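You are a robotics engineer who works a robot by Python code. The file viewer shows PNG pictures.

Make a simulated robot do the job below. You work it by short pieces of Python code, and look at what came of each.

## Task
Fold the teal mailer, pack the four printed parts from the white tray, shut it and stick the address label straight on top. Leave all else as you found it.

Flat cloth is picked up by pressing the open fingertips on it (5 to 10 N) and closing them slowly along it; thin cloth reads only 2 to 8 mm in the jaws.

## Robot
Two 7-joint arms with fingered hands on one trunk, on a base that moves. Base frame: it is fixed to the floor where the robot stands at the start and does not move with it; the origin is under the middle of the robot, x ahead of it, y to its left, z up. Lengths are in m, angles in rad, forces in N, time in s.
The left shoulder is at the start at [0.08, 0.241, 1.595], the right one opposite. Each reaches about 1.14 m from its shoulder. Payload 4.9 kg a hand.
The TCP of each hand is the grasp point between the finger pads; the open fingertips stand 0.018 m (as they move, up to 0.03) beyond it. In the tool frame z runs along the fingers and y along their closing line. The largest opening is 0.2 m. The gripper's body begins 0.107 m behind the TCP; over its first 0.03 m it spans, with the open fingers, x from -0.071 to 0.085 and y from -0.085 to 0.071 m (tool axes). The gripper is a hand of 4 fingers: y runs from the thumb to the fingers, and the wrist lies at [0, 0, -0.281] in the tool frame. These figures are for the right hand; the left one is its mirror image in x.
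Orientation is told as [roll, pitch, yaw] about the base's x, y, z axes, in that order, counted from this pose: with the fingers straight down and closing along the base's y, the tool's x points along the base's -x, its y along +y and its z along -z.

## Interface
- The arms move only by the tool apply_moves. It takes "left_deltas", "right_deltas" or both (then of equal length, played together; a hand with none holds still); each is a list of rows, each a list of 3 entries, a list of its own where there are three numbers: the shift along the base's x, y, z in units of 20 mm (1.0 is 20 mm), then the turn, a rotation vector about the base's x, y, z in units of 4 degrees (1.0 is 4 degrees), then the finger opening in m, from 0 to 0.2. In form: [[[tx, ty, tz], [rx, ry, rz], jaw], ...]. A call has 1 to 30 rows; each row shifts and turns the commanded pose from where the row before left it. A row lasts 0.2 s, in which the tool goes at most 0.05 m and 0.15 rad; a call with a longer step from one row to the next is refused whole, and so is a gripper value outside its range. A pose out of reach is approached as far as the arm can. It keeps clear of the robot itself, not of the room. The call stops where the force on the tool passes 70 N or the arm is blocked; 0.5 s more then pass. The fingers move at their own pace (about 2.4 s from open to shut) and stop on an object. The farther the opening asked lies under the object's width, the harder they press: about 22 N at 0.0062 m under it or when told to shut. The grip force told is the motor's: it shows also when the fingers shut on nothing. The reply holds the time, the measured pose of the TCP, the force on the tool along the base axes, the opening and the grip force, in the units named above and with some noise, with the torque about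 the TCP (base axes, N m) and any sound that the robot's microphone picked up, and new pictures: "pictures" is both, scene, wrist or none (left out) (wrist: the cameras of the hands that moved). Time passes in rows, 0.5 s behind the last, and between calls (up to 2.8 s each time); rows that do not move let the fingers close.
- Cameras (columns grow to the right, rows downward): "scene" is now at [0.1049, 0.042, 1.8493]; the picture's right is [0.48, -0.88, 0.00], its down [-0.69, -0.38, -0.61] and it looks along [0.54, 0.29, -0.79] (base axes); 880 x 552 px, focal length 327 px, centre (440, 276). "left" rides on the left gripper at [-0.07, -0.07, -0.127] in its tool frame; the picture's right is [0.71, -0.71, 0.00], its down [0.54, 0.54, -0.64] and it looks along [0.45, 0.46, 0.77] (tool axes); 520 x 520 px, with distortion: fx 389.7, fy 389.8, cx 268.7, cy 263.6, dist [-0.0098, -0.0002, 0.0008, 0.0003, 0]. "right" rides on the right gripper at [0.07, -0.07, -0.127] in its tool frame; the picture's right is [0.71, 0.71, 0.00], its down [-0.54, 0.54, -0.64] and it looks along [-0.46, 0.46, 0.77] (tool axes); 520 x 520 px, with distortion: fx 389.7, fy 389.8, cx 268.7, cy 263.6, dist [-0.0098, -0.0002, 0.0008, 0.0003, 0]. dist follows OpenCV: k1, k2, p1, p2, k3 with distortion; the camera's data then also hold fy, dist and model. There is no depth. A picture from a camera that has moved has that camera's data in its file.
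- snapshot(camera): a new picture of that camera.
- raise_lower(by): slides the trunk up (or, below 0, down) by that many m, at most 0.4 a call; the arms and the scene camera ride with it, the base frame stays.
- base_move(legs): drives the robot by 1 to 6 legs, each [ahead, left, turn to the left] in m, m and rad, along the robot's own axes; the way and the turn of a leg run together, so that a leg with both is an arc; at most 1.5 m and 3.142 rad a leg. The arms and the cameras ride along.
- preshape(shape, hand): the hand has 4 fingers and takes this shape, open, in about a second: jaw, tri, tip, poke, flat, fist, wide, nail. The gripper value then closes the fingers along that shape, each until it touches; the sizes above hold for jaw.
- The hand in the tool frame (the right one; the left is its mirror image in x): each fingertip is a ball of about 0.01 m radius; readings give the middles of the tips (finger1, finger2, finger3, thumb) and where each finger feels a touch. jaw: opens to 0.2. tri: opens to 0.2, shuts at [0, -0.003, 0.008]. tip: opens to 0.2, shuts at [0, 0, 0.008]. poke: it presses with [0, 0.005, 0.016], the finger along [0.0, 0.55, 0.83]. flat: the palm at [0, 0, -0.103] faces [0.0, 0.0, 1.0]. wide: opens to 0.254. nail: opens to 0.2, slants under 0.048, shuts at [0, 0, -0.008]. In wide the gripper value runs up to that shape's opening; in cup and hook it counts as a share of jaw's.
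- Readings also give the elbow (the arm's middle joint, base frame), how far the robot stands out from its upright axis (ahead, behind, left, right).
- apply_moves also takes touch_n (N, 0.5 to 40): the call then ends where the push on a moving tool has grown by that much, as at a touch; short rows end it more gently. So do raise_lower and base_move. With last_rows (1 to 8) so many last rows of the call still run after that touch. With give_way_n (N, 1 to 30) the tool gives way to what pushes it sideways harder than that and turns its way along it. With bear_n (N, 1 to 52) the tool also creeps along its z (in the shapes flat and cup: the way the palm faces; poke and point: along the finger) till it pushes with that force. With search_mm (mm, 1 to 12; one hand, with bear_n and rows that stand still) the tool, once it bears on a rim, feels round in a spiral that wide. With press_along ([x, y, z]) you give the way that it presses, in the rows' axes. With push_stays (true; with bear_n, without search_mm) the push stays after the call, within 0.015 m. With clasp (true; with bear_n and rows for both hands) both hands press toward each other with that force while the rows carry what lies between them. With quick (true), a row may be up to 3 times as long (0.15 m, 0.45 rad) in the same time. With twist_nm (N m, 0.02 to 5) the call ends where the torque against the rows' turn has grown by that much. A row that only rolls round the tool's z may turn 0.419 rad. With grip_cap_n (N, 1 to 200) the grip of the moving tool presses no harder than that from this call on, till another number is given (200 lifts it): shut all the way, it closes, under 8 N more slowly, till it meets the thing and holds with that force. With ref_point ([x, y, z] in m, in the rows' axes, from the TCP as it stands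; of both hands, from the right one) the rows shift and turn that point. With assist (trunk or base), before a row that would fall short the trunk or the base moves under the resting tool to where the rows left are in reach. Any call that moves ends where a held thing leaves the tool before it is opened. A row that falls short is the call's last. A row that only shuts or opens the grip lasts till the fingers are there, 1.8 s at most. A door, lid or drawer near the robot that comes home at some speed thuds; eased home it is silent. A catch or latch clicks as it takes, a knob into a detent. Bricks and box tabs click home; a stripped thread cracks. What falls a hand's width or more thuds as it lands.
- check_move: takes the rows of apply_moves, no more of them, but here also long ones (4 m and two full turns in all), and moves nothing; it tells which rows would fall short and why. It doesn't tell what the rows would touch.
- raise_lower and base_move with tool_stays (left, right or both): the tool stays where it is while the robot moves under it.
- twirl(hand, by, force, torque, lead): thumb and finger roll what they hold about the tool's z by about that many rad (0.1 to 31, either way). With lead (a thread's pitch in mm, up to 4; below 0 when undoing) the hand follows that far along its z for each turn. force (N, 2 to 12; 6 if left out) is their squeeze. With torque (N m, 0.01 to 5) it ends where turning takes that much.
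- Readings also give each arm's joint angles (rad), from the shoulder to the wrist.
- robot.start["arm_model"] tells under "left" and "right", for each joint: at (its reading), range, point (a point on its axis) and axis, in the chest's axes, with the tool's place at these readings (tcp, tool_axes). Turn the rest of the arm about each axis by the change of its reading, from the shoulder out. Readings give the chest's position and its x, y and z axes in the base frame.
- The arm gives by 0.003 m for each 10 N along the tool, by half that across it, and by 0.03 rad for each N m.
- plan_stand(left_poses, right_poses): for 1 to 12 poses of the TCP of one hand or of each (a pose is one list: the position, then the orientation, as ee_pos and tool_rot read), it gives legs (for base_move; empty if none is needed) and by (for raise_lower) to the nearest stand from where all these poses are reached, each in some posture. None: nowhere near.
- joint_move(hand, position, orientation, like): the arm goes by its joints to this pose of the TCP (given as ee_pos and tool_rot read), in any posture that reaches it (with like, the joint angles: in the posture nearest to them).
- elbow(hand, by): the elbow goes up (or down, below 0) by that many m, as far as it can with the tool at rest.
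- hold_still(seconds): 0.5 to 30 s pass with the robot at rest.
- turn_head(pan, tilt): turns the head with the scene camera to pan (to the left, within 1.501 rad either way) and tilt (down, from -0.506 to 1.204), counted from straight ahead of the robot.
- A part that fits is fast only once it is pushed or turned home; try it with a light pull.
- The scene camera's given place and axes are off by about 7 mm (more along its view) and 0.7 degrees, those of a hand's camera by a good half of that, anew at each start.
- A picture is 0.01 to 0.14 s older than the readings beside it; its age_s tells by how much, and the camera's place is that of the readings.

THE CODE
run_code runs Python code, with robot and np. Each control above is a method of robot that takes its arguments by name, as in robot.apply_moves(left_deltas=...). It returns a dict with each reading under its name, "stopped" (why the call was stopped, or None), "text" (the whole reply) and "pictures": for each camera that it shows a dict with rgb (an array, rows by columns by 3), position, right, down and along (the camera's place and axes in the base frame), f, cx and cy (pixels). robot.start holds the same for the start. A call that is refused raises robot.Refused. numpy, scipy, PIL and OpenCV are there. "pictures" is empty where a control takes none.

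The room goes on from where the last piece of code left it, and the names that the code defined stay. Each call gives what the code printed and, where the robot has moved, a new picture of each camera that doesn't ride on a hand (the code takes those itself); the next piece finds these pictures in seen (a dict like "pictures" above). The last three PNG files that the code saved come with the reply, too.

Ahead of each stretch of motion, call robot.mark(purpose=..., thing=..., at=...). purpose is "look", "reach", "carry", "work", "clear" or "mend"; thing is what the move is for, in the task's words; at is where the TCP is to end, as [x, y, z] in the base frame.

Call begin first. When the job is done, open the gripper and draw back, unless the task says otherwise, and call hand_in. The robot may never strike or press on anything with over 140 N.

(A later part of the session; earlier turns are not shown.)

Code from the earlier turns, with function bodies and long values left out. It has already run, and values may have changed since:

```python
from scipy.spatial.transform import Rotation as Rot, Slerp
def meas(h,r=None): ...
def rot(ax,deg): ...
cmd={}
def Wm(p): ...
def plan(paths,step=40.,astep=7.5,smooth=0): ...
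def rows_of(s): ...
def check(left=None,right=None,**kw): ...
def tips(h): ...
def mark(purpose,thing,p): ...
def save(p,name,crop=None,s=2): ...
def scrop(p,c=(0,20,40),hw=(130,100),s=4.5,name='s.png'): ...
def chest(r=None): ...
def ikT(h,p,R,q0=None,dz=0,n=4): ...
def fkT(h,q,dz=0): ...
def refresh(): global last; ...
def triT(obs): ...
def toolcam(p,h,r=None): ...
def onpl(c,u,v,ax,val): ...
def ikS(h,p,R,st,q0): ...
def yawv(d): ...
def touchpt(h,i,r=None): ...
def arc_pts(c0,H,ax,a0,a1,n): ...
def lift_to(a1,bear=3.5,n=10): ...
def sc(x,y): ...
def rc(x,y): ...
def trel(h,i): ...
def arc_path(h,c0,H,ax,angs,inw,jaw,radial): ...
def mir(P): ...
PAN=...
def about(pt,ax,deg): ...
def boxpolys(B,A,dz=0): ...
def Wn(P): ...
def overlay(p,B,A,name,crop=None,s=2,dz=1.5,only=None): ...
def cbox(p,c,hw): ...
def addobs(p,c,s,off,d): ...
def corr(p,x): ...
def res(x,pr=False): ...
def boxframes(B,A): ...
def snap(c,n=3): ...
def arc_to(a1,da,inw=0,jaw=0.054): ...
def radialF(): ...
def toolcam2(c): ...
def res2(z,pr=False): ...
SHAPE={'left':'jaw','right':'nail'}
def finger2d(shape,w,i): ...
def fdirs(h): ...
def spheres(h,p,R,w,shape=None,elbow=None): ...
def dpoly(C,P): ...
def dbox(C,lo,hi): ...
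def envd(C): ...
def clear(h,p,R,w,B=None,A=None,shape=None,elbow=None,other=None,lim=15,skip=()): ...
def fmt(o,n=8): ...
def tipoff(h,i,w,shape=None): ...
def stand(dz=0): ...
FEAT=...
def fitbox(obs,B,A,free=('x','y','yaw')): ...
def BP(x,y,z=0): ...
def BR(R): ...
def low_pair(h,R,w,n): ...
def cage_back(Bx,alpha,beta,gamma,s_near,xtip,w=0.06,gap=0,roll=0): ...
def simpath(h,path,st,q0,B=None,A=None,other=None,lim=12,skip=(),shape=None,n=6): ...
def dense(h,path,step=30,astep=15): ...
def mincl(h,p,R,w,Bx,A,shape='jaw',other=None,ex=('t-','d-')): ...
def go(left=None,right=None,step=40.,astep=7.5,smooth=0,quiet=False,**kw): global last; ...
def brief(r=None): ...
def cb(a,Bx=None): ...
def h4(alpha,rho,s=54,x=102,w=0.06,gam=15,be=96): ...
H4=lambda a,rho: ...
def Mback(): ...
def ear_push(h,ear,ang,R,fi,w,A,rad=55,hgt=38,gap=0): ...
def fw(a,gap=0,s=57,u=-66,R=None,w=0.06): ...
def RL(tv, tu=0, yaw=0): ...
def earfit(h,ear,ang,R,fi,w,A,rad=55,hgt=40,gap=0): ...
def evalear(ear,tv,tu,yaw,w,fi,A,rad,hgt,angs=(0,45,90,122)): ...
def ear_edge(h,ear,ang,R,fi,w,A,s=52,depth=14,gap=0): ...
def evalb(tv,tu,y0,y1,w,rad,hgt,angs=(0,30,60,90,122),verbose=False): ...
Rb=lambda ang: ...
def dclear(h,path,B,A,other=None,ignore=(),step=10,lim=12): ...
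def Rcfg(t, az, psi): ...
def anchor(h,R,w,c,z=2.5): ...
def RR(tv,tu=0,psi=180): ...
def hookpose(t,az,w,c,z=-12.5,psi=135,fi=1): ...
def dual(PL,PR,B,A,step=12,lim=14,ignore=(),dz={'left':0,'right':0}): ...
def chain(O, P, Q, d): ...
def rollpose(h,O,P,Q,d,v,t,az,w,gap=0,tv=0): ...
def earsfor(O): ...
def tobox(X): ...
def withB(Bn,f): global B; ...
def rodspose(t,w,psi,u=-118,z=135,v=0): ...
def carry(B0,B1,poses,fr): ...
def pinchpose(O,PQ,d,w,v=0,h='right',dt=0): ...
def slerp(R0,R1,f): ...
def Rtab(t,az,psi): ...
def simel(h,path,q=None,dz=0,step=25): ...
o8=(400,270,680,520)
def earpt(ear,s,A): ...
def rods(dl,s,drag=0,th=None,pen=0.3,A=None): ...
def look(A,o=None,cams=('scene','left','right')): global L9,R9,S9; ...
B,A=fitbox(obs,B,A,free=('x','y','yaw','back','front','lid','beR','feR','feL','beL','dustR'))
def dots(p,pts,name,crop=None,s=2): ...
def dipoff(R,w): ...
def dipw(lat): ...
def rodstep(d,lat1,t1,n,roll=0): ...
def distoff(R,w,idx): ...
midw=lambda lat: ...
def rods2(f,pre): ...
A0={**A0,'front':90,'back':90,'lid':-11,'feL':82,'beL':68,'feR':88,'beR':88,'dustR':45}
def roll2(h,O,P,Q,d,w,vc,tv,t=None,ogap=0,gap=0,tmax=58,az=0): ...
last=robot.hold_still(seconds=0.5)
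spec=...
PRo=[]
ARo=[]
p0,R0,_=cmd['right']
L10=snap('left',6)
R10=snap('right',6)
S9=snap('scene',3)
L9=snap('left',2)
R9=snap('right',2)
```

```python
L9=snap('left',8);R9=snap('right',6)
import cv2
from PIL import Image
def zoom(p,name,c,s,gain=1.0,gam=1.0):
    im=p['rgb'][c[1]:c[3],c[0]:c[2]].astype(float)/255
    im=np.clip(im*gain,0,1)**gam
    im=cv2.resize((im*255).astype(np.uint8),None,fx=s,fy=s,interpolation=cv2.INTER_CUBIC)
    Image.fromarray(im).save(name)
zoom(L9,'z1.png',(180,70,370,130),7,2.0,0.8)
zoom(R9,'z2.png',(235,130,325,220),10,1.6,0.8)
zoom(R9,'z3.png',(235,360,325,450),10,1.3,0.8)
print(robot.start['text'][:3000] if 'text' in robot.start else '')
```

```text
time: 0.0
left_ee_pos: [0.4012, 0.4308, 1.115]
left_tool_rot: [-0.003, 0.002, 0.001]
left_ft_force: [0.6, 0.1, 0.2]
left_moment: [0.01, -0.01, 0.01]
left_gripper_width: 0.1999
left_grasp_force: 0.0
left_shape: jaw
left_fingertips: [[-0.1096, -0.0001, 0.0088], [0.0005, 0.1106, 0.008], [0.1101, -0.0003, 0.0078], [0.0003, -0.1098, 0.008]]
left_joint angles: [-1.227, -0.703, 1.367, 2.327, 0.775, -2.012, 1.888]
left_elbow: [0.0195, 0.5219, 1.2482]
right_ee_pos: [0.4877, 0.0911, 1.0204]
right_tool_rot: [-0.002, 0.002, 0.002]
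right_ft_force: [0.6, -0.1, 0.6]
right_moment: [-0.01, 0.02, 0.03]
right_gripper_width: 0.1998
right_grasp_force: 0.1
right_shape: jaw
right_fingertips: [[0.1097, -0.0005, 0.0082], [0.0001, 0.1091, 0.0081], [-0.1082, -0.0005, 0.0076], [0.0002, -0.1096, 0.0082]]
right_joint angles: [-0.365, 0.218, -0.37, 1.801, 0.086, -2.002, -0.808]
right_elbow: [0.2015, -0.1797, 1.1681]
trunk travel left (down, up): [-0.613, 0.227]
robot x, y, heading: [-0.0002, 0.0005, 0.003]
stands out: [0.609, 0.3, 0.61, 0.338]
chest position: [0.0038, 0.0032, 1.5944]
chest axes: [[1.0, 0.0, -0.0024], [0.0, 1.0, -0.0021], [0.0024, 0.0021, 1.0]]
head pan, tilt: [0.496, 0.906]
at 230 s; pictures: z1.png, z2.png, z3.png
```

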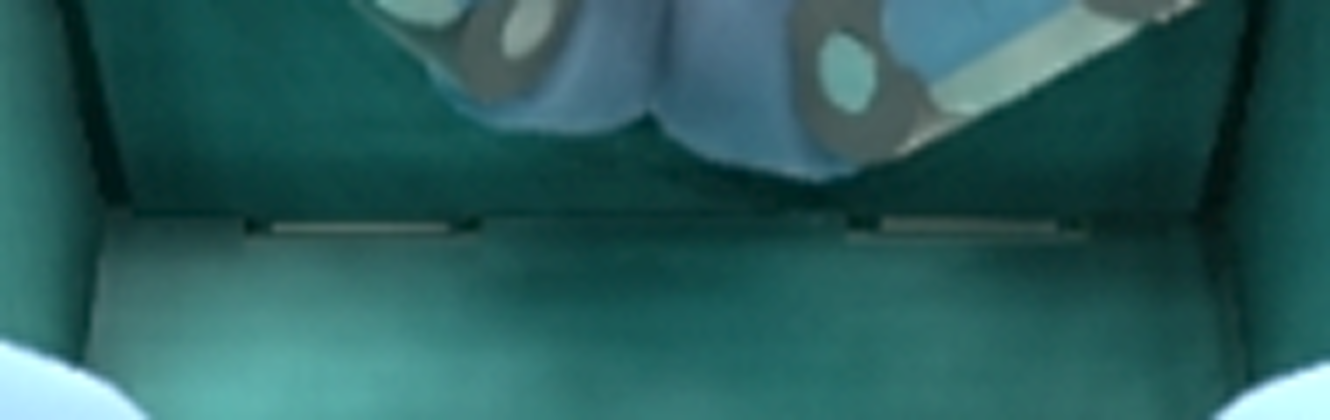

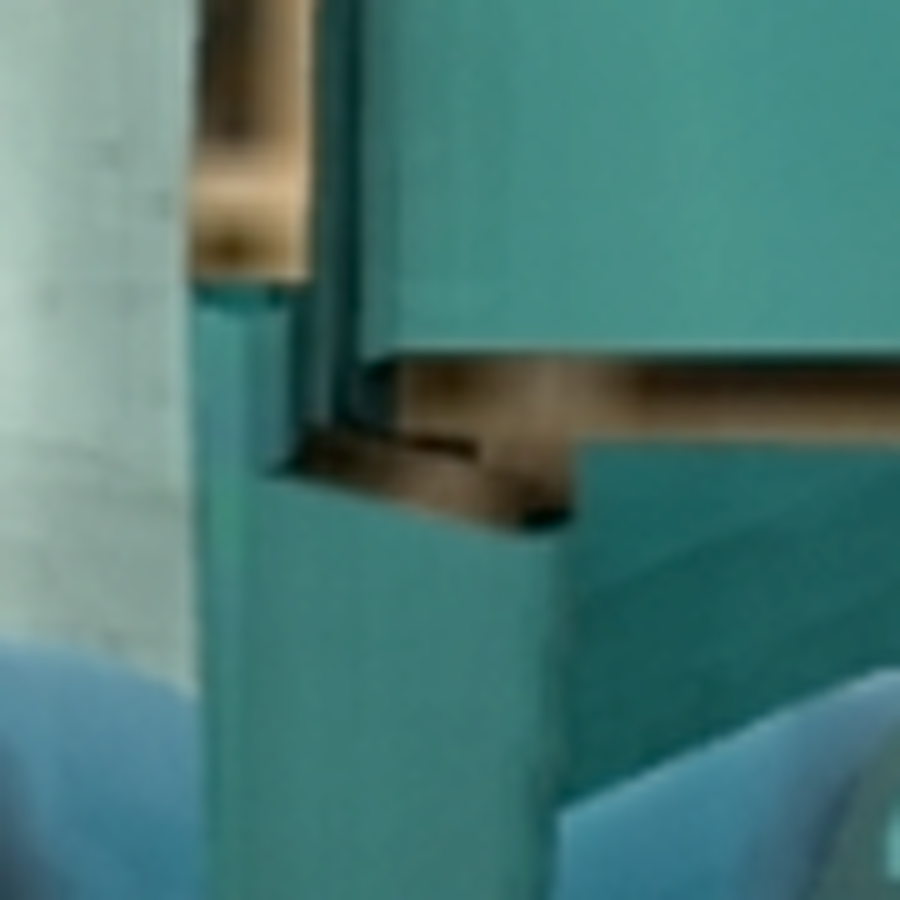

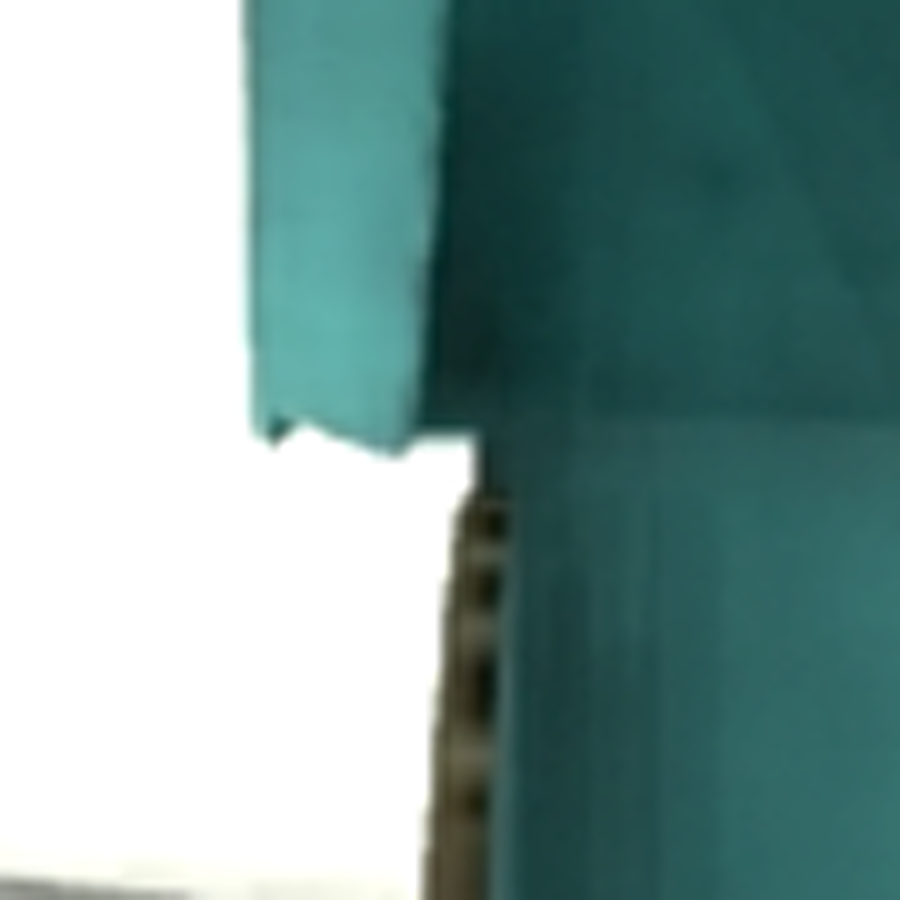

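```python
def snd(r=None):
    r=r or last
    ls=[l for l in r['text'].split('\n') if any(k in l.lower() for k in ('sound','click','heard','thud','crack','micro'))]
    print('SOUND:',ls)
print(cmd['right'][0],meas('right')[0],cmd['right'][2])
p=cmd['right'][0]+[0,0,-8]
mark('work','teal mailer: right wall tabs into their slots',p)
go(right=[(p,None,None,2.7),(None,),(None,)]);snd()
L9=snap('left',6);R9=snap('right',4)
zoom(L9,'z1.png',(180,70,370,130),7,2.0,0.8)
zoom(R9,'z2.png',(235,130,325,220),10,1.6,0.8)
save(L9,'l9.png',None,2)
```

```text
[216.3633 -11.7718  31.8158] [215.5336 -12.6614  39.4   ] 0.0
t=231.1 
 L p[  11.3 -107.6  113.1] z[ 0.84  0.4  -0.37] F[-1.4 -2.2 20.7] w0.0711 g0.0 el[   0. -567.  170.] touch [None, [-9.0, -78.0, 71.0], [19.0, -144.0, 70.0], None]
 R p[216.2 -11.7  34.6] z[-0.09  0.17 -0.98] F[ 2.8  3.6 26.2] w0.0409 g22.1 el[ 553. -303.  180.] touch [[210.0, -19.0, 33.0], None, [219.0, -4.0, 34.0], [226.0, -19.0, 32.0]]
  ! right off cmd by [-0.1  0.1 10.8] deg 0.3
SOUND: []
at 231 s; pictures: scene, z1.png, z2.png, l9.png
```

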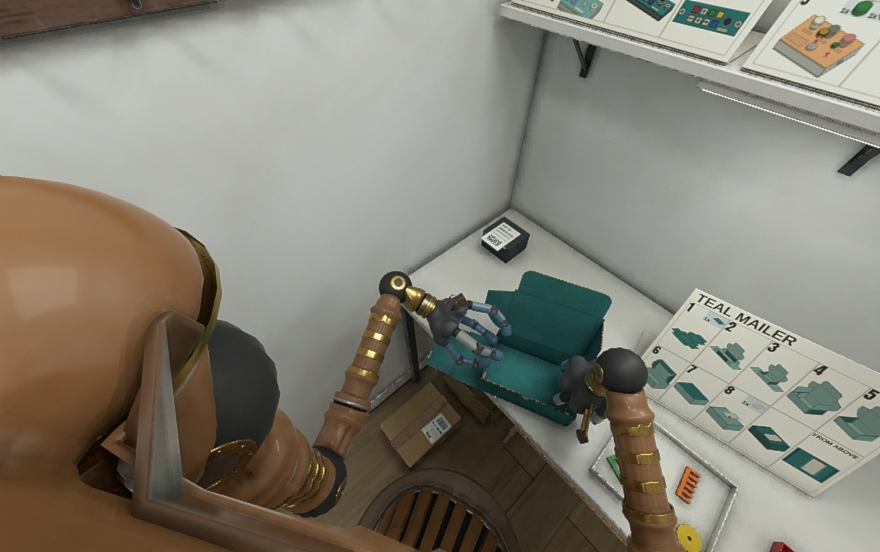

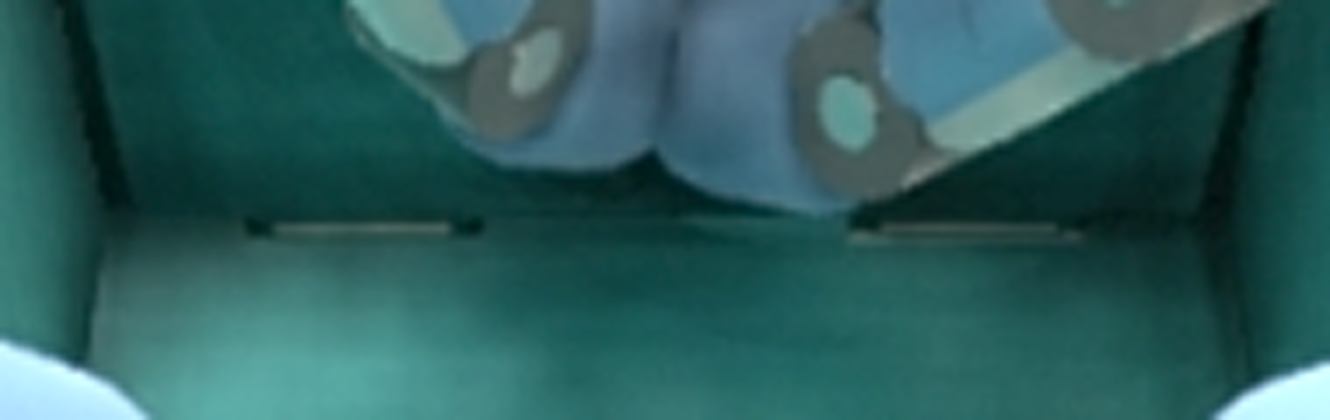

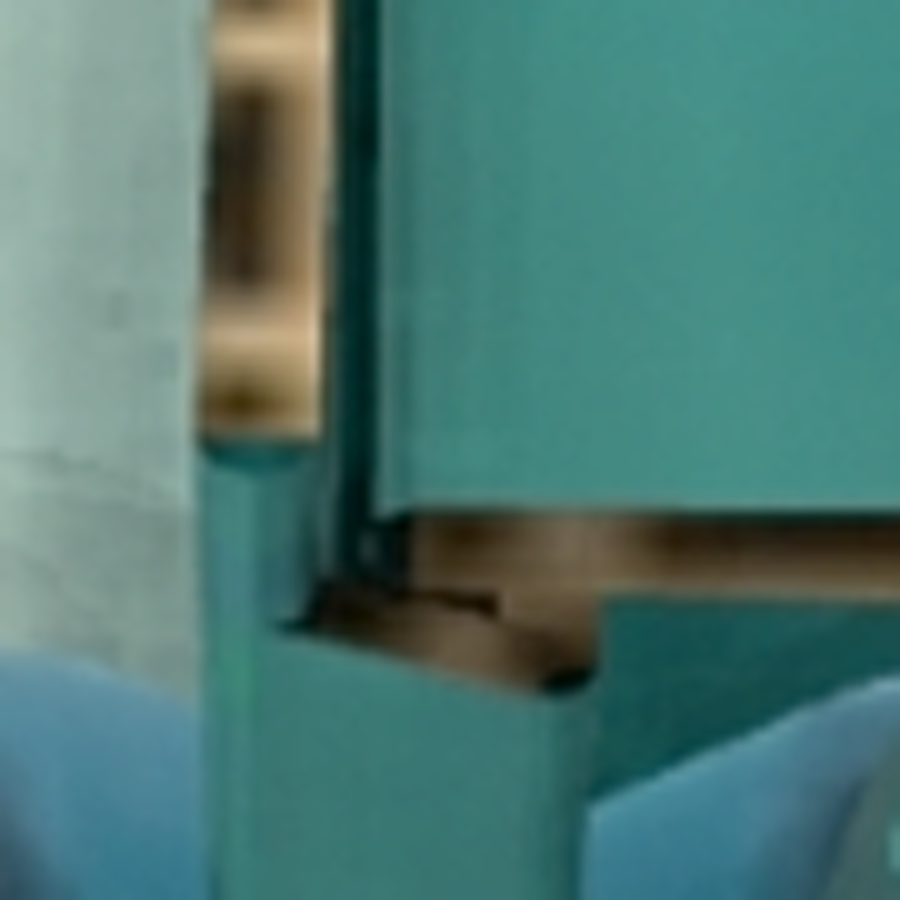

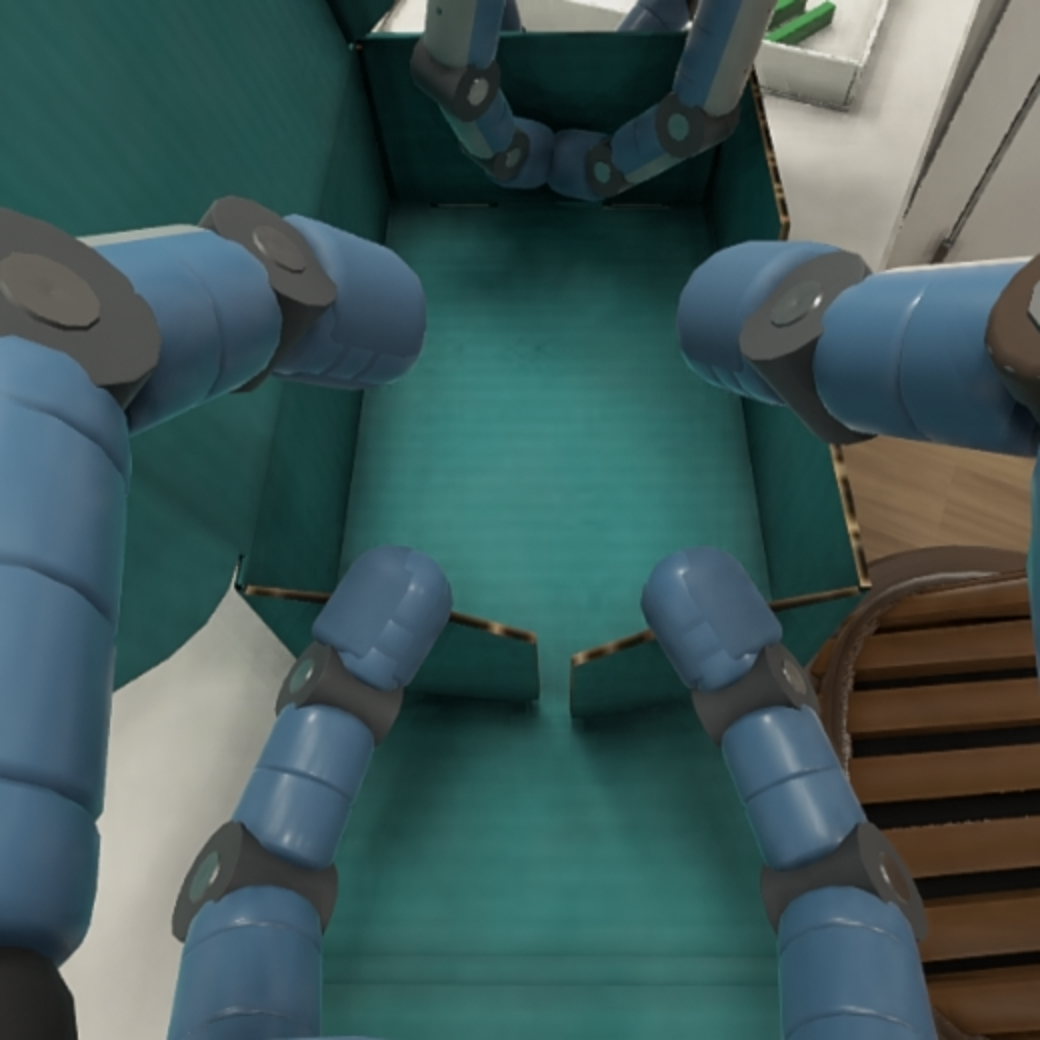

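```python
print(PAN.keys());print(FEAT);print(last['left_joint angles'],last['right_joint angles'],SHAPE)
A={'back':89,'lid':-15,'dustR':78,'beR':90,'front':89,'feL':83,'beL':83,'feR':90,'outR':90,'topR':75,'inR':105}
pR,RR=meas('right');oR=spheres('right',pR,RR,0.003)[0]
pL,RL=meas('left')
import time;t0=time.time();res=[]
rng=np.random.default_rng(0)
for it in range(6000):
    t=rng.uniform(15,80);az=rng.uniform(175,275);psi=rng.uniform(0,200);w=rng.choice([0.0,0.02,0.05,0.08,0.12,0.16,0.2]);i=rng.integers(4);v=rng.uniform(-66,10)
    R=Rcfg(t,az,psi);p=BP(110.5,v,87)-R@tipoff('left',i,w)
    S,nm=spheres('left',p,R,w)
    dh=(np.linalg.norm(S[:,None,:3]-oR[None,:,:3],axis=2)-oR[None,:,3]).min(1)-S[:,3]
    if dh.min()<4: continue
    c=clear('left',p,R,w,B,A,lim=8)
    c={k:x for k,x in c.items() if not (k.startswith('f%dt'%(i+1)) or k.startswith('f%dd'%(i+1))) or k.split('-')[1] not in('topR','inR','outR','feR','beR','front')}
    if c and min(c.values())<6: continue
    ang=np.degrees(np.linalg.norm(Rot.from_matrix(R@RL.T).as_rotvec()))
    res.append((ang,dh.min(),t,az,psi,w,i,v,np.linalg.norm(p-pL)))
print(time.time()-t0,len(res))
for r in sorted(res)[:25]: print(np.round(r,2).tolist())
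print()
for r in sorted(res,key=lambda r:-r[1])[:20]: print(np.round(r,2).tolist())
```

```text
dict_keys(['base', 'front', 'back', 'lid', 'tuck', 'feR', 'beR', 'dustR', 'outR', 'topR', 'inR', 'feL', 'beL', 'dustL', 'outL', 'topL', 'inL'])
{'s1': ('base', 109.2, -39.2), 's2': ('base', 109.2, 39.2), 's3': ('base', -109.2, -39.2), 's4': ('base', -109.2, 39.2), 'dR': ('dustR', 167.5, 260), 'dL': ('dustL', -167.5, 260), 'iLb': ('inL', -264.6, 68.5), 'iLf': ('inL', -264.6, -68.5), 'iRb': ('inR', 264.6, 68.5), 'iRf': ('inR', 264.6, -68.5), 'lR': ('lid', 104, 288), 'lL': ('lid', -104, 288), 'nR': ('back', 106, 146.5), 'nL': ('back', -106, 146.5), 'fR': ('front', 112.5, -145), 'fL': ('front', -112.5, -145), 'feR': ('feR', 180.4, -128), 'feL': ('feL', -180.4, -128), 'beR': ('beR', 180.4, 128), 'beL': ('beL', -180.4, 128), 'feR0': ('feR', 180.4, -80), 'feL0': ('feL', -180.4, -80), 'beR0': ('beR', 180.4, 80), 'beL0': ('beL', -180.4, 80), 'tR': ('tuck', 90, 350), 'tL': ('tuck', -90, 350), 'oRf': ('outR', 187.5, -76), 'oRb': ('outR', 187.5, 76), 'oLf': ('outL', -187.5, -76), 'oLb': ('outL', -187.5, 76), 'bRf': ('base', 114, -75), 'bRb': ('base', 114, 75), 'bLf': ('base', -114, -75), 'bLb': ('base', -114, 75), 'notch': ('front', 0, -135), 'dR2': ('dustR', 167.5, 210), 'dL2': ('dustL', -167.5, 210), 'beR2': ('beR', 155, 140.7), 'beL2': ('beL', -155, 140.7), 'feR2': ('feR', 155, -140.7), 'feL2': ('feL', -155, -140.7), 'cRf': ('outR', 116, -76), 'cRb': ('outR', 116, 76), 'cLf': ('outL', -116, -76), 'cLb': ('outL', -116, 76), 'tRf1': ('inR', 267.5, -48), 'tRf2': ('inR', 267.5, -29), 'tLf1': ('inL', -267.5, -48), 'tLf2': ('inL', -267.5, -29), 'bR': ('back', 113.5, 145), 'bL': ('back', -113.5, 145)}
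[-0.314, -0.143, 0.538, 1.909, 1.292, -1.751, 0.937] [-1.553, -0.265, 1.091, 2.124, 0.162, -1.812, -0.325] {'left': 'jaw', 'right': 'jaw'}
12.894296884536743 1
[135.38, 10.01, 42.13, 229.14, 22.52, 0.2, 1.0, -65.98, 186.96]

[135.38, 10.01, 42.13, 229.14, 22.52, 0.2, 1.0, -65.98, 186.96]
at 231 s; pictures: none, as the robot has not moved
```

```python
from scipy.optimize import minimize
Rb=BR(np.eye(3))
pinch=pR+RR@[0,0,0]
def rtilt(a,dv=0):
    Q=rot(Rb[:,1],a)@rot(Rb[:,0],dv);return pinch,Q@RR
print('check tilt dir',Rb.T@rtilt(15)[1][:,2],Rb.T@RR[:,2],tobox(pR))
PB=boxpolys(B,A)
def evalpose(x,i,shape,oR,detail=False):
    t,az,psi,w,v=x;w=float(np.clip(w,0,200))/1000;v=float(np.clip(v,-64,30))
    R=Rcfg(t,az,psi);p=BP(110.5,v,87)-R@tipoff('left',i,w,shape)
    S,nm=spheres('left',p,R,w,shape)
    dh=((np.linalg.norm(S[:,None,:3]-oR[None,:,:3],axis=2)-oR[None,:,3]).min(1)-S[:,3]).min()
    own=(nm=='f%dt'%(i+1))|(nm=='f%dd'%(i+1));db=1e3
    for k,P in PB.items():
        d=dpoly(S[:,:3],P)-1.5-S[:,3]
        if k in('topR','inR','outR','feR','beR','front'): d=np.where(own,d+14,d)
        db=min(db,d.min()-4)
    de=min((d-S[:,3]).min() for k,d in envd(S[:,:3]).items())-6
    if detail: return p,R,w,dh,db,de
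    return min(dh,db,de)
Rnext=Rcfg(80,190,55)
angd=lambda a,b:np.degrees(np.linalg.norm(Rot.from_matrix(a@b.T).as_rotvec()))
out=[];t0=time.time()
for a in (0,15):
    oR=spheres('right',*rtilt(a),0.003)[0]
    for shape,i,x0 in (('jaw',1,[42,229,22,200,-64]),('jaw',1,[55,215,40,120,-60]),('jaw',1,[70,215,200,60,-60]),('jaw',1,[70,200,135,60,-60]),('jaw',2,[65,200,110,100,-60]),('jaw',3,[60,220,40,0,-60]),('tip',3,[65,230,50,0,-60]),('tip',1,[65,230,140,0,-60])):
        s=minimize(lambda x:-min(evalpose(x,i,shape,oR),22)+0.02*abs(x[0]-35),x0,method='Nelder-Mead',options=dict(maxfev=260,initial_simplex=np.array([x0]+[np.array(x0)+d for d in np.diag([10,15,20,-30 if x0[3]>100 else 30,6])])))
        p,R,w,dh,db,de=evalpose(s.x,i,shape,oR,True)
        e,q,el,wr=ikS('left',p,R,stand(),np.array(last['left_joint angles']))
        print(a,shape,i,np.round(s.x),'dh%.0f db%.0f de%.0f'%(dh,db,de),'rot %.0f+%.0f'%(angd(R,RL),angd(R,Rnext)),e,q)
print(time.time()-t0)
```

```text
check tilt dir [-0.2558  0.195  -0.9469] [-0.002   0.195  -0.9808] [112.0452  -0.4254  34.6   ]
0 jaw 1 [ 41. 232.  28. 202. -70.] dh10 db10 de9 rot 132+69 0.0 [-1.05 -0.46  0.13  2.22 -0.21 -1.09 -0.01]
0 jaw 1 [ 62. 222.  38. 132. -64.] dh7 db-14 de-5 rot 123+51 0.0 [-0.74 -0.51 -0.05  2.05 -0.06 -0.46 -0.01]
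0 jaw 1 [ 72. 276. 239. -10. -65.] dh-6 db-6 de42 rot 99+139 0.0 [ 0.73 -0.97 -1.02  1.74  0.79  0.53  1.06]
0 jaw 1 [ 60. 212. 139. 302. -99.] dh10 db10 de10 rot 32+75 0.0 [-0.1  -0.51 -0.63  2.22  0.1  -0.79  1.42]
0 jaw 2 [ 73. 242. 174. 219. -69.] dh10 db10 de61 rot 58+93 0.0 [ 0.65 -0.93 -0.82  2.24  0.39 -0.5   0.86]
0 jaw 3 [ 64. 214.  35.  16. -57.] dh-17 db-14 de56 rot 122+45 0.0 [-0.86 -0.41  0.12  2.17  0.24 -0.65 -0.18]
0 tip 3 [ 66. 228.  51.  17. -57.] dh-17 db-14 de55 rot 117+49 0.0 [-0.73 -0.41 -0.12  2.16 -0.34 -0.63  0.37]
0 tip 1 [ 44. 247. 165.  94. -77.] dh2 db10 de4 rot 59+99 0.0 [-0.96 -0.07 -0.18  2.07 -0.55 -1.44  2.44]
15 jaw 1 [ 35. 266.  36. 227. -75.] dh3 db10 de14 rot 133+85 0.0 [-1.17 -0.26  0.04  2.2  -0.54 -1.65  0.17]
15 jaw 1 [ 62. 222.  38. 132. -64.] dh1 db-14 de-5 rot 123+51 0.0 [-0.74 -0.51 -0.05  2.05 -0.06 -0.46 -0.01]
15 jaw 1 [ 72. 215. 200.  71. -59.] dh-13 db-13 de57 rot 54+128 0.0 [ 0.29 -0.61 -0.59  2.16  0.73 -0.78  1.75]
15 jaw 1 [ 80. 182. 164.  25. -63.] dh-9 db-9 de42 rot 30+116 0.0 [-0.42 -0.27  0.1   1.9   1.38 -1.14  1.41]
15 jaw 2 [ 74. 211. 110.  95. -61.] dh-17 db-9 de62 rot 54+44 0.0 [-0.42 -0.44 -0.17  2.17  0.63 -0.58  0.65]
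15 jaw 3 [ 74. 271.  92. -73. -81.] dh-8 db-8 de43 rot 121+81 0.0 [-1.16 -0.1  -0.17  1.79 -1.29 -1.47  1.44]
15 tip 3 [ 74. 268.  89. -31. -77.] dh-8 db-8 de44 rot 121+79 0.0 [-1.18 -0.13 -0.14  1.82 -1.28 -1.42  1.42]
15 tip 1 [ 66. 219. 174.  -0. -60.] dh-8 db-8 de-8 rot 39+102 0.0 [ 0.12 -0.57 -0.54  2.15  0.47 -0.67  1.52]
41.857784032821655
at 231 s; pictures: none, as the robot has not moved
```

```python
oR=spheres('right',pR,RR,0.003)[0];oR2=spheres('right',pR-[0,0,8],RR,0.003)[0];nmR=spheres('right',pR,RR,0.003)[1]
def pairs(p,R,w,oR,n=5):
    S,nm=spheres('left',p,R,w);D=np.linalg.norm(S[:,None,:3]-oR[None,:,:3],axis=2)-oR[None,:,3]-S[:,None,3];o={}
    for i,j in zip(*np.where(D<40)): k=nm[i]+'~'+nmR[j];o[k]=min(o.get(k,99),D[i,j])
    return fmt(o,n)
for t in (50,60,70):
  for az in (205,215,230):
    for dpsi in (-15,0,15,30):
        psi=az-73+dpsi;R=Rcfg(t,az,psi);p=BP(110.5,-63,87)-R@tipoff('left',1,0.2)
        c=clear('left',p,R,0.2,B,A,lim=20);c={k:x for k,x in c.items() if not k.startswith('f2t') and not k.startswith('f2d')}
        print(t,az,psi,'rot%.0f'%angd(R,RL),pairs(p,R,0.2,oR,3),'|',fmt(c,3))
```

```text
50 205 117 rot40 f2m~palm:6 f2m~f1p:7 f2p~palm:8 | f2m-front:17 f2m-inR:18 f2m-topR:18
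50 205 132 rot31 f2m~palm:2 f2p~palm:3 f2m~f1p:7 | f2m-inR:18 f2m-topR:18 f2m-front:18
50 205 147 rot28 f2m~palm:-2 f2p~palm:-1 f2m~f1p:6 | f2m-inR:19 f2m-topR:19 f2m-front:19
50 205 162 rot32 f1p~neck:-12 f2p~palm:-5 f2m~palm:-5 | f2m-inR:20 f2m-topR:20
50 215 127 rot42 f2p~cam:2 f2m~palm:4 f2p~palm:5 | f3t-table:12 f2m-inR:17 f2m-topR:17
50 215 142 rot36 f2p~cam:-1 f2m~palm:-0 f2p~palm:1 | f2m-inR:18 f2m-topR:18 f2m-front:18
50 215 157 rot35 f2m~palm:-4 f2p~palm:-4 f2p~cam:0 | f2m-inR:19 f2m-topR:19 f2m-front:19
50 215 172 rot40 f1p~neck:-15 f2p~palm:-7 f1m~neck:-7 | f2m-inR:19 f2m-topR:19
50 230 142 rot48 f2p~cam:-13 f2m~cam:-1 f2m~palm:2 | f3t-table:-5 f3d-table:7 f2m-inR:17
50 230 157 rot46 f2p~cam:-16 f2m~palm:-3 f2p~palm:-2 | f2m-inR:18 f2m-topR:18 f2m-front:19
50 230 172 rot48 f2p~cam:-13 f2p~palm:-7 f2m~palm:-7 | f2m-inR:18 f2m-topR:18 f2m-front:20
50 230 187 rot54 f1p~neck:-20 f1m~neck:-12 f2p~cam:-11 | f2m-inR:19 f2m-topR:19
60 205 117 rot39 f2m~f1p:7 f2d~f1p:9 f2t~f1p:12 | f3t-table:9 f2m-front:14 f2m-inR:16
60 205 132 rot29 f2m~f1p:7 f2d~f1p:8 f2m~palm:11 | f2m-front:15 f2m-inR:17 f2m-topR:17
60 205 147 rot24 f2m~f1p:6 f2m~palm:8 f2d~f1p:8 | f2m-front:16 f2m-inR:17 f2m-topR:17
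60 205 162 rot27 f1p~neck:-23 f1m~neck:-22 f1d~neck:4 | f2m-front:17 f2m-inR:18 f2m-topR:18
60 215 127 rot42 f2m~f1p:11 f2p~cam:11 f2d~f1p:11 | f3t-table:-2 f3d-table:7 f2m-front:14
60 215 142 rot34 f2p~cam:7 f2m~palm:9 f2m~f1p:10 | f3t-table:14 f2m-front:15 f2m-inR:16
60 215 157 rot32 f2p~cam:5 f2m~palm:6 f2p~palm:7 | f2m-front:16 f2m-inR:17 f2m-topR:17
60 215 172 rot37 f1p~neck:-25 f1m~neck:-25 f1d~neck:1 | f2m-front:17 f2m-inR:17 f2m-topR:17
60 230 142 rot49 f2p~cam:-3 f2m~cam:4 f2m~palm:10 | f3t-table:-11 f3d-table:-7 f3m-table:1
60 230 157 rot45 f2p~cam:-8 f2m~cam:2 f2m~palm:6 | f3t-table:13 f2m-inR:16 f2m-topR:16
60 230 172 rot46 f2p~cam:-10 f2m~cam:1 f2m~palm:3 | f2m-inR:16 f2m-topR:16 f2m-front:17
60 230 187 rot52 f1m~neck:-30 f1p~neck:-30 f2p~cam:-8 | f2m-inR:17 f2m-topR:17 f2m-front:17
70 205 117 rot41 f2m~f1p:7 f2d~f1p:8 f2t~f1p:12 | f3t-table:-3 f3d-table:5 f2m-front:10
70 205 132 rot30 f2m~f1p:7 f2d~f1p:8 f2t~f1p:12 | f2m-front:11 f3t-table:12 f2m-inR:15
70 205 147 rot23 f2m~f1p:6 f2d~f1p:8 f1m~neck:9 | f2m-front:13 f2m-inR:15 f2m-topR:15
70 205 162 rot26 f1m~neck:-29 f1d~neck:-20 f1p~neck:-15 | f2m-front:13 f2m-inR:16 f2m-topR:16
70 215 127 rot44 f2d~f1p:11 f2m~f1p:11 f2t~f1p:13 | f3t-table:-11 f3d-table:-7 f3m-table:1
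70 215 142 rot36 f2m~f1p:11 f2d~f1p:11 f2t~f1p:13 | f3t-table:8 f2m-front:12 f2m-inR:14
70 215 157 rot33 f1m~neck:6 f1d~neck:8 f2m~f1p:10 | f2m-front:13 f2m-inR:15 f2m-topR:15
70 215 172 rot36 f1m~neck:-32 f1d~neck:-24 f1p~neck:-15 | f2m-front:14 f2m-inR:15 f2m-topR:15
70 230 142 rot52 f2p~cam:8 f2m~cam:11 f2t~f1p:14 | f3t-table:-11 f3d-table:-11 f3m-table:-11
70 230 157 rot47 f2p~cam:3 f2m~cam:9 f2t~f1p:14 | f3t-table:8 f3t-tray:8 f2m-front:13
70 230 172 rot47 f2p~cam:-1 f1m~neck:1 f1d~neck:3 | f2m-front:14 f2m-inR:14 f2m-topR:14
70 230 187 rot51 f1m~neck:-37 f1d~neck:-29 f1t~neck:-18 | f2m-front:14 f2m-inR:15 f2m-topR:15
at 231 s; pictures: none, as the robot has not moved
```

```python
Rp=Rcfg(63,211,140)
def lp(u,v,z,R,w,i=1): return (BP(u,v,z)-R@tipoff('left',i,w),R,w)
print(tobox(pL+RL@tipoff('left',1,0.071)),cmd['left'][0],pL,cmd['left'][2])
PL=[(pL+[0,0,14],RL,0.071),lp(-60,-20,112,slerp(RL,Rp,0.5),0.14),lp(5,-75,108,Rp,0.2),lp(62,-92,100,Rp,0.2),lp(110.5,-63,96,Rp,0.2)]
simpath('left',PL,stand(),np.array(last['left_joint angles']),B,A,oR,lim=25)
seq=plan({'left':PL},12,4,2)['left'];o={}
for s_ in seq[2:]:
    for k,v in clear('left',s_[0],s_[1],s_[2],B,A,None,None,oR,lim=20).items(): o[k]=min(o.get(k,99),v)
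print(fmt(o,12));check(left=PL)
```

```text
[-118.4194   34.1207   80.444 ] [  15.0596 -106.5317  105.9382] [  11.2987 -107.6432  113.1   ] 0.071
[  11. -108.  127.] e0 q4 1.9 q6 -1.8 q7 1.0 f3t-feL:12 f2t-beL:13 f3d-feL:13 f2d-beL:14 f3m-feL:17 f2m-beL:18
[ 122. -148.  154.] e0 q4 2.3 q6 -1.3 q7 1.1 
[ 243. -175.  143.] e0 q4 2.4 q6 -0.8 q7 1.1 f1t-hand:14 f1d-hand:23 f2t-front:24
[ 302. -165.  135.] e0 q4 2.3 q6 -0.8 q7 1.1 f2t-hand:20 f2t-front:20 wrist-torso:24
[ 333. -118.  131.] e0 q4 2.2 q6 -0.8 q7 1.2 f2m-hand:4 f2d-hand:9 f2t-inR:9 f2t-topR:9 f2p-hand:10 f2t-outR:11
f3t-front:-9 f3t-feL:-8 f3d-front:-5 f2t-beL:-5 f3d-feL:-3 f3m-front:4 f2d-beL:4 f2m-hand:4 f3m-feL:5 f2t-hand:5 f2d-hand:7 f1t-hand:8
13 rows: left hand would fall short: row 12, 13 (row 12: the arm would meet the robot's body; short by 0.011 m and 0.0 rad; the last pose is in reach with the trunk moved by 0.05 m; with assist the robot looks for a place from which the rows are in reach)
left fingertips at the last pose, as now bent (base frame): [[0.699, 0.085, 1.015], [0.683, 0.119, 0.964], [0.653, 0.069, 0.939], [0.67, 0.034, 0.99]]
at 231 s; pictures: scene
```

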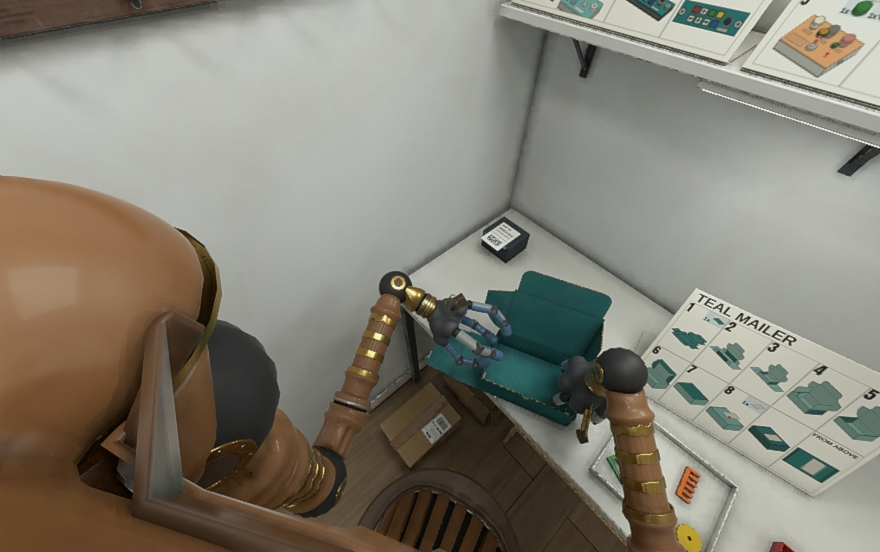

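```python
def chk1(h,p,R,w,via=()):
    seq=plan({h:list(via)+[(p,R,w)]},40,7.5)[h]
    r=robot.check_move(**{h+'_deltas':rows_of(seq)});return len(seq)-1,r['text'].split('\n')[0][:230]
for t,az,psi,u,v,z in ((63,211,140,110.5,-63,80),(63,211,140,110.5,-63,87),(63,211,140,90,-63,87),(63,211,140,110.5,-85,87),(63,205,134,110.5,-63,84),(55,205,122,110.5,-63,84),(70,205,138,110.5,-63,84),(70,215,146,110.5,-63,84),(63,198,127,110.5,-63,84)):
    R=Rcfg(t,az,psi);print((t,az,psi,u,v,z),chk1('left',*lp(u,v,z,R,0.2),via=[PL[0],lp(5,-75,108,R,0.2),lp(62,-92,100,R,0.2)]))
```

```text
(63, 211, 140, 110.5, -63, 80) (12, "left hand would fall short: row 12 (row 12: the arm would meet the robot's body; short by 0.029 m and 0.0 rad; the last pose is in reach with the trunk moved by 0.05 m; with assist the robot looks for a place from which the rows a")
(63, 211, 140, 110.5, -63, 87) (12, "left hand would fall short: row 11, 12 (row 11: the arm would meet the robot's body; short by 0.007 m and 0.0 rad; the last pose is in reach with the trunk moved by 0.05 m; with assist the robot looks for a place from which the ro")
(63, 211, 140, 90, -63, 87) (12, 'every row is in reach')
(63, 211, 140, 110.5, -85, 87) (12, "left hand would fall short: row 11, 12 (row 11: the arm would meet the robot's body; short by 0.004 m and 0.0 rad; the last pose is in reach with the trunk moved by 0.05 m; with assist the robot looks for a place from which the ro")
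(63, 205, 134, 110.5, -63, 84) (11, 'left hand would fall short: row 11 (row 11: the arm would meet the other arm; short by 0.019 m and 0.0 rad; the last pose is in reach with the trunk moved by 0.05 m; with assist the robot looks for a place from which the rows are ')
(55, 205, 122, 110.5, -63, 84) (12, 'every row is in reach')
(70, 205, 138, 110.5, -63, 84) (11, 'every row is in reach')
(70, 215, 146, 110.5, -63, 84) (12, 'left hand would fall short: row 12 (row 12: the arm would meet the other arm; short by 0.02 m and 0.0 rad; the last pose is in reach with the trunk moved by 0.05 m; with assist the robot looks for a place from which the rows are i')
(63, 198, 127, 110.5, -63, 84) (11, 'every row is in reach')
at 231 s; pictures: scene
```

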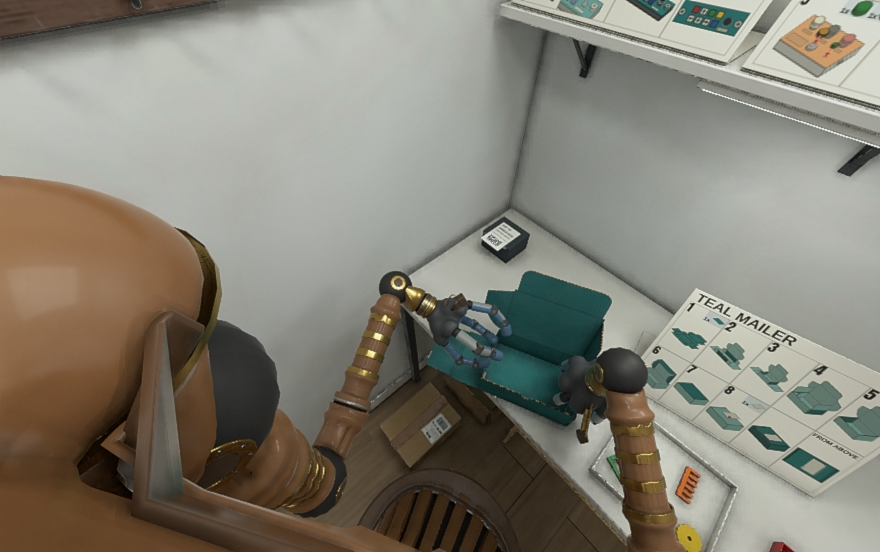

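```python
Rp=Rcfg(68,206,139)
PL=[(pL+[0,0,22],RL,0.071),lp(-60,-15,118,slerp(RL,Rp,0.5),0.14),lp(5,-70,110,Rp,0.2),lp(66,-88,100,Rp,0.2)]
seq=plan({'left':PL},12,4,1)['left'];o={}
for s_ in seq[3:]:
    for k,v in clear('left',s_[0],s_[1],s_[2],B,A,None,None,oR,lim=20).items(): o[k]=min(o.get(k,99),v)
print(fmt(o,12));print(pairs(*lp(110.5,-63,90,Rp,0.2),oR),fmt(clear('left',*lp(110.5,-63,78,Rp,0.2),B,A)))
print(chk1('left',*lp(110.5,-63,74,Rp,0.2),via=PL))
simel('left',PL)
if min(o.values())>3:
    mark('reach','teal mailer: top of the right wall',lp(110.5,-63,90,Rp,0.2)[0])
    go(left=[PL[0]+(12,)]+[w_+(28,) for w_ in PL[1:]],smooth=1,grip_cap_n=200);snd()
    print(chk1('left',*lp(110.5,-63,74,Rp,0.2),via=[lp(110.5,-63,95,Rp,0.2)]))
    look(A)
```

```text
f3t-feL:-0 f3t-front:-0 f3d-front:3 f2t-beL:3 f3d-feL:5 f3m-front:8 f3m-feL:10 f2d-beL:10 f2d-dustL:13 f2t-dustL:13 f2m-dustL:13 f2t-hand:15
f2m~f1p:6 f2d~f1p:8 f2t~f1p:11 f2m~palm:13 f2t~f4p:17 f2t-topR:-9 f2t-inR:-9 f2t-outR:-5 f2t-feR:-4 f2d-inR:-1 f2d-topR:-1 f2t-front:-0 f2d-front:0
(12, 'every row is in reach')
left max err 0.0 q4max 2.38 q6min -1.78 q7 0.96..1.10 elbow u 1..72 wrist u min -223
at 231 s; pictures: scene
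```

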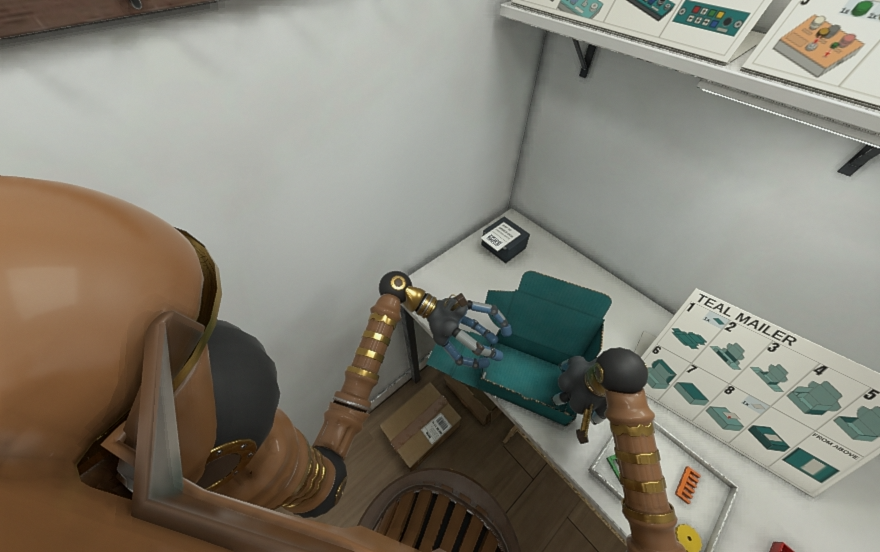

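```python
PL=[(pL+[0,0,28],RL,0.071),lp(-60,-15,122,slerp(RL,Rp,0.5),0.14),lp(5,-70,112,Rp,0.2),lp(66,-88,100,Rp,0.2)]
mark('reach','teal mailer: top of the right wall',lp(110.5,-63,90,Rp,0.2)[0])
go(left=[PL[0]+(14,)]+[w_+(26,) for w_ in PL[1:]],smooth=1,grip_cap_n=200);snd()
print(chk1('left',*lp(110.5,-63,74,Rp,0.2),via=[lp(110.5,-63,95,Rp,0.2)]))
look(A)
```

```text
t=234.4 stopped in row 15 (left hand): the arm was blocked (arm near the other arm)
 L p[ 229.3 -172.4  154.4] z[ 0.58  0.72 -0.38] F[ 0.4 -0.  -0.5] w0.1999 g0.0 el[  34. -790.  241.] 
 R p[217.2 -11.5  35.8] z[-0.08  0.17 -0.98] F[-0.1  0.1  4.2] w0.0393 g22.1 el[ 550. -304.  180.] touch [[213.0, -18.0, 36.0], [208.0, -10.0, 36.0], [220.0, -5.0, 36.0], [227.0, -19.0, 32.0]]
SOUND: []
(4, 'left hand would fall short: row 1, 2, 3 (row 1: the arm would meet the other arm; short by 0.024 m and 0.0 rad; the last pose is in reach with the trunk moved by 0.05 m; with assist the robot looks for a place from which the rows ')
at 234 s; pictures: scene, s9o.png, l9o.png, r9o.png
```

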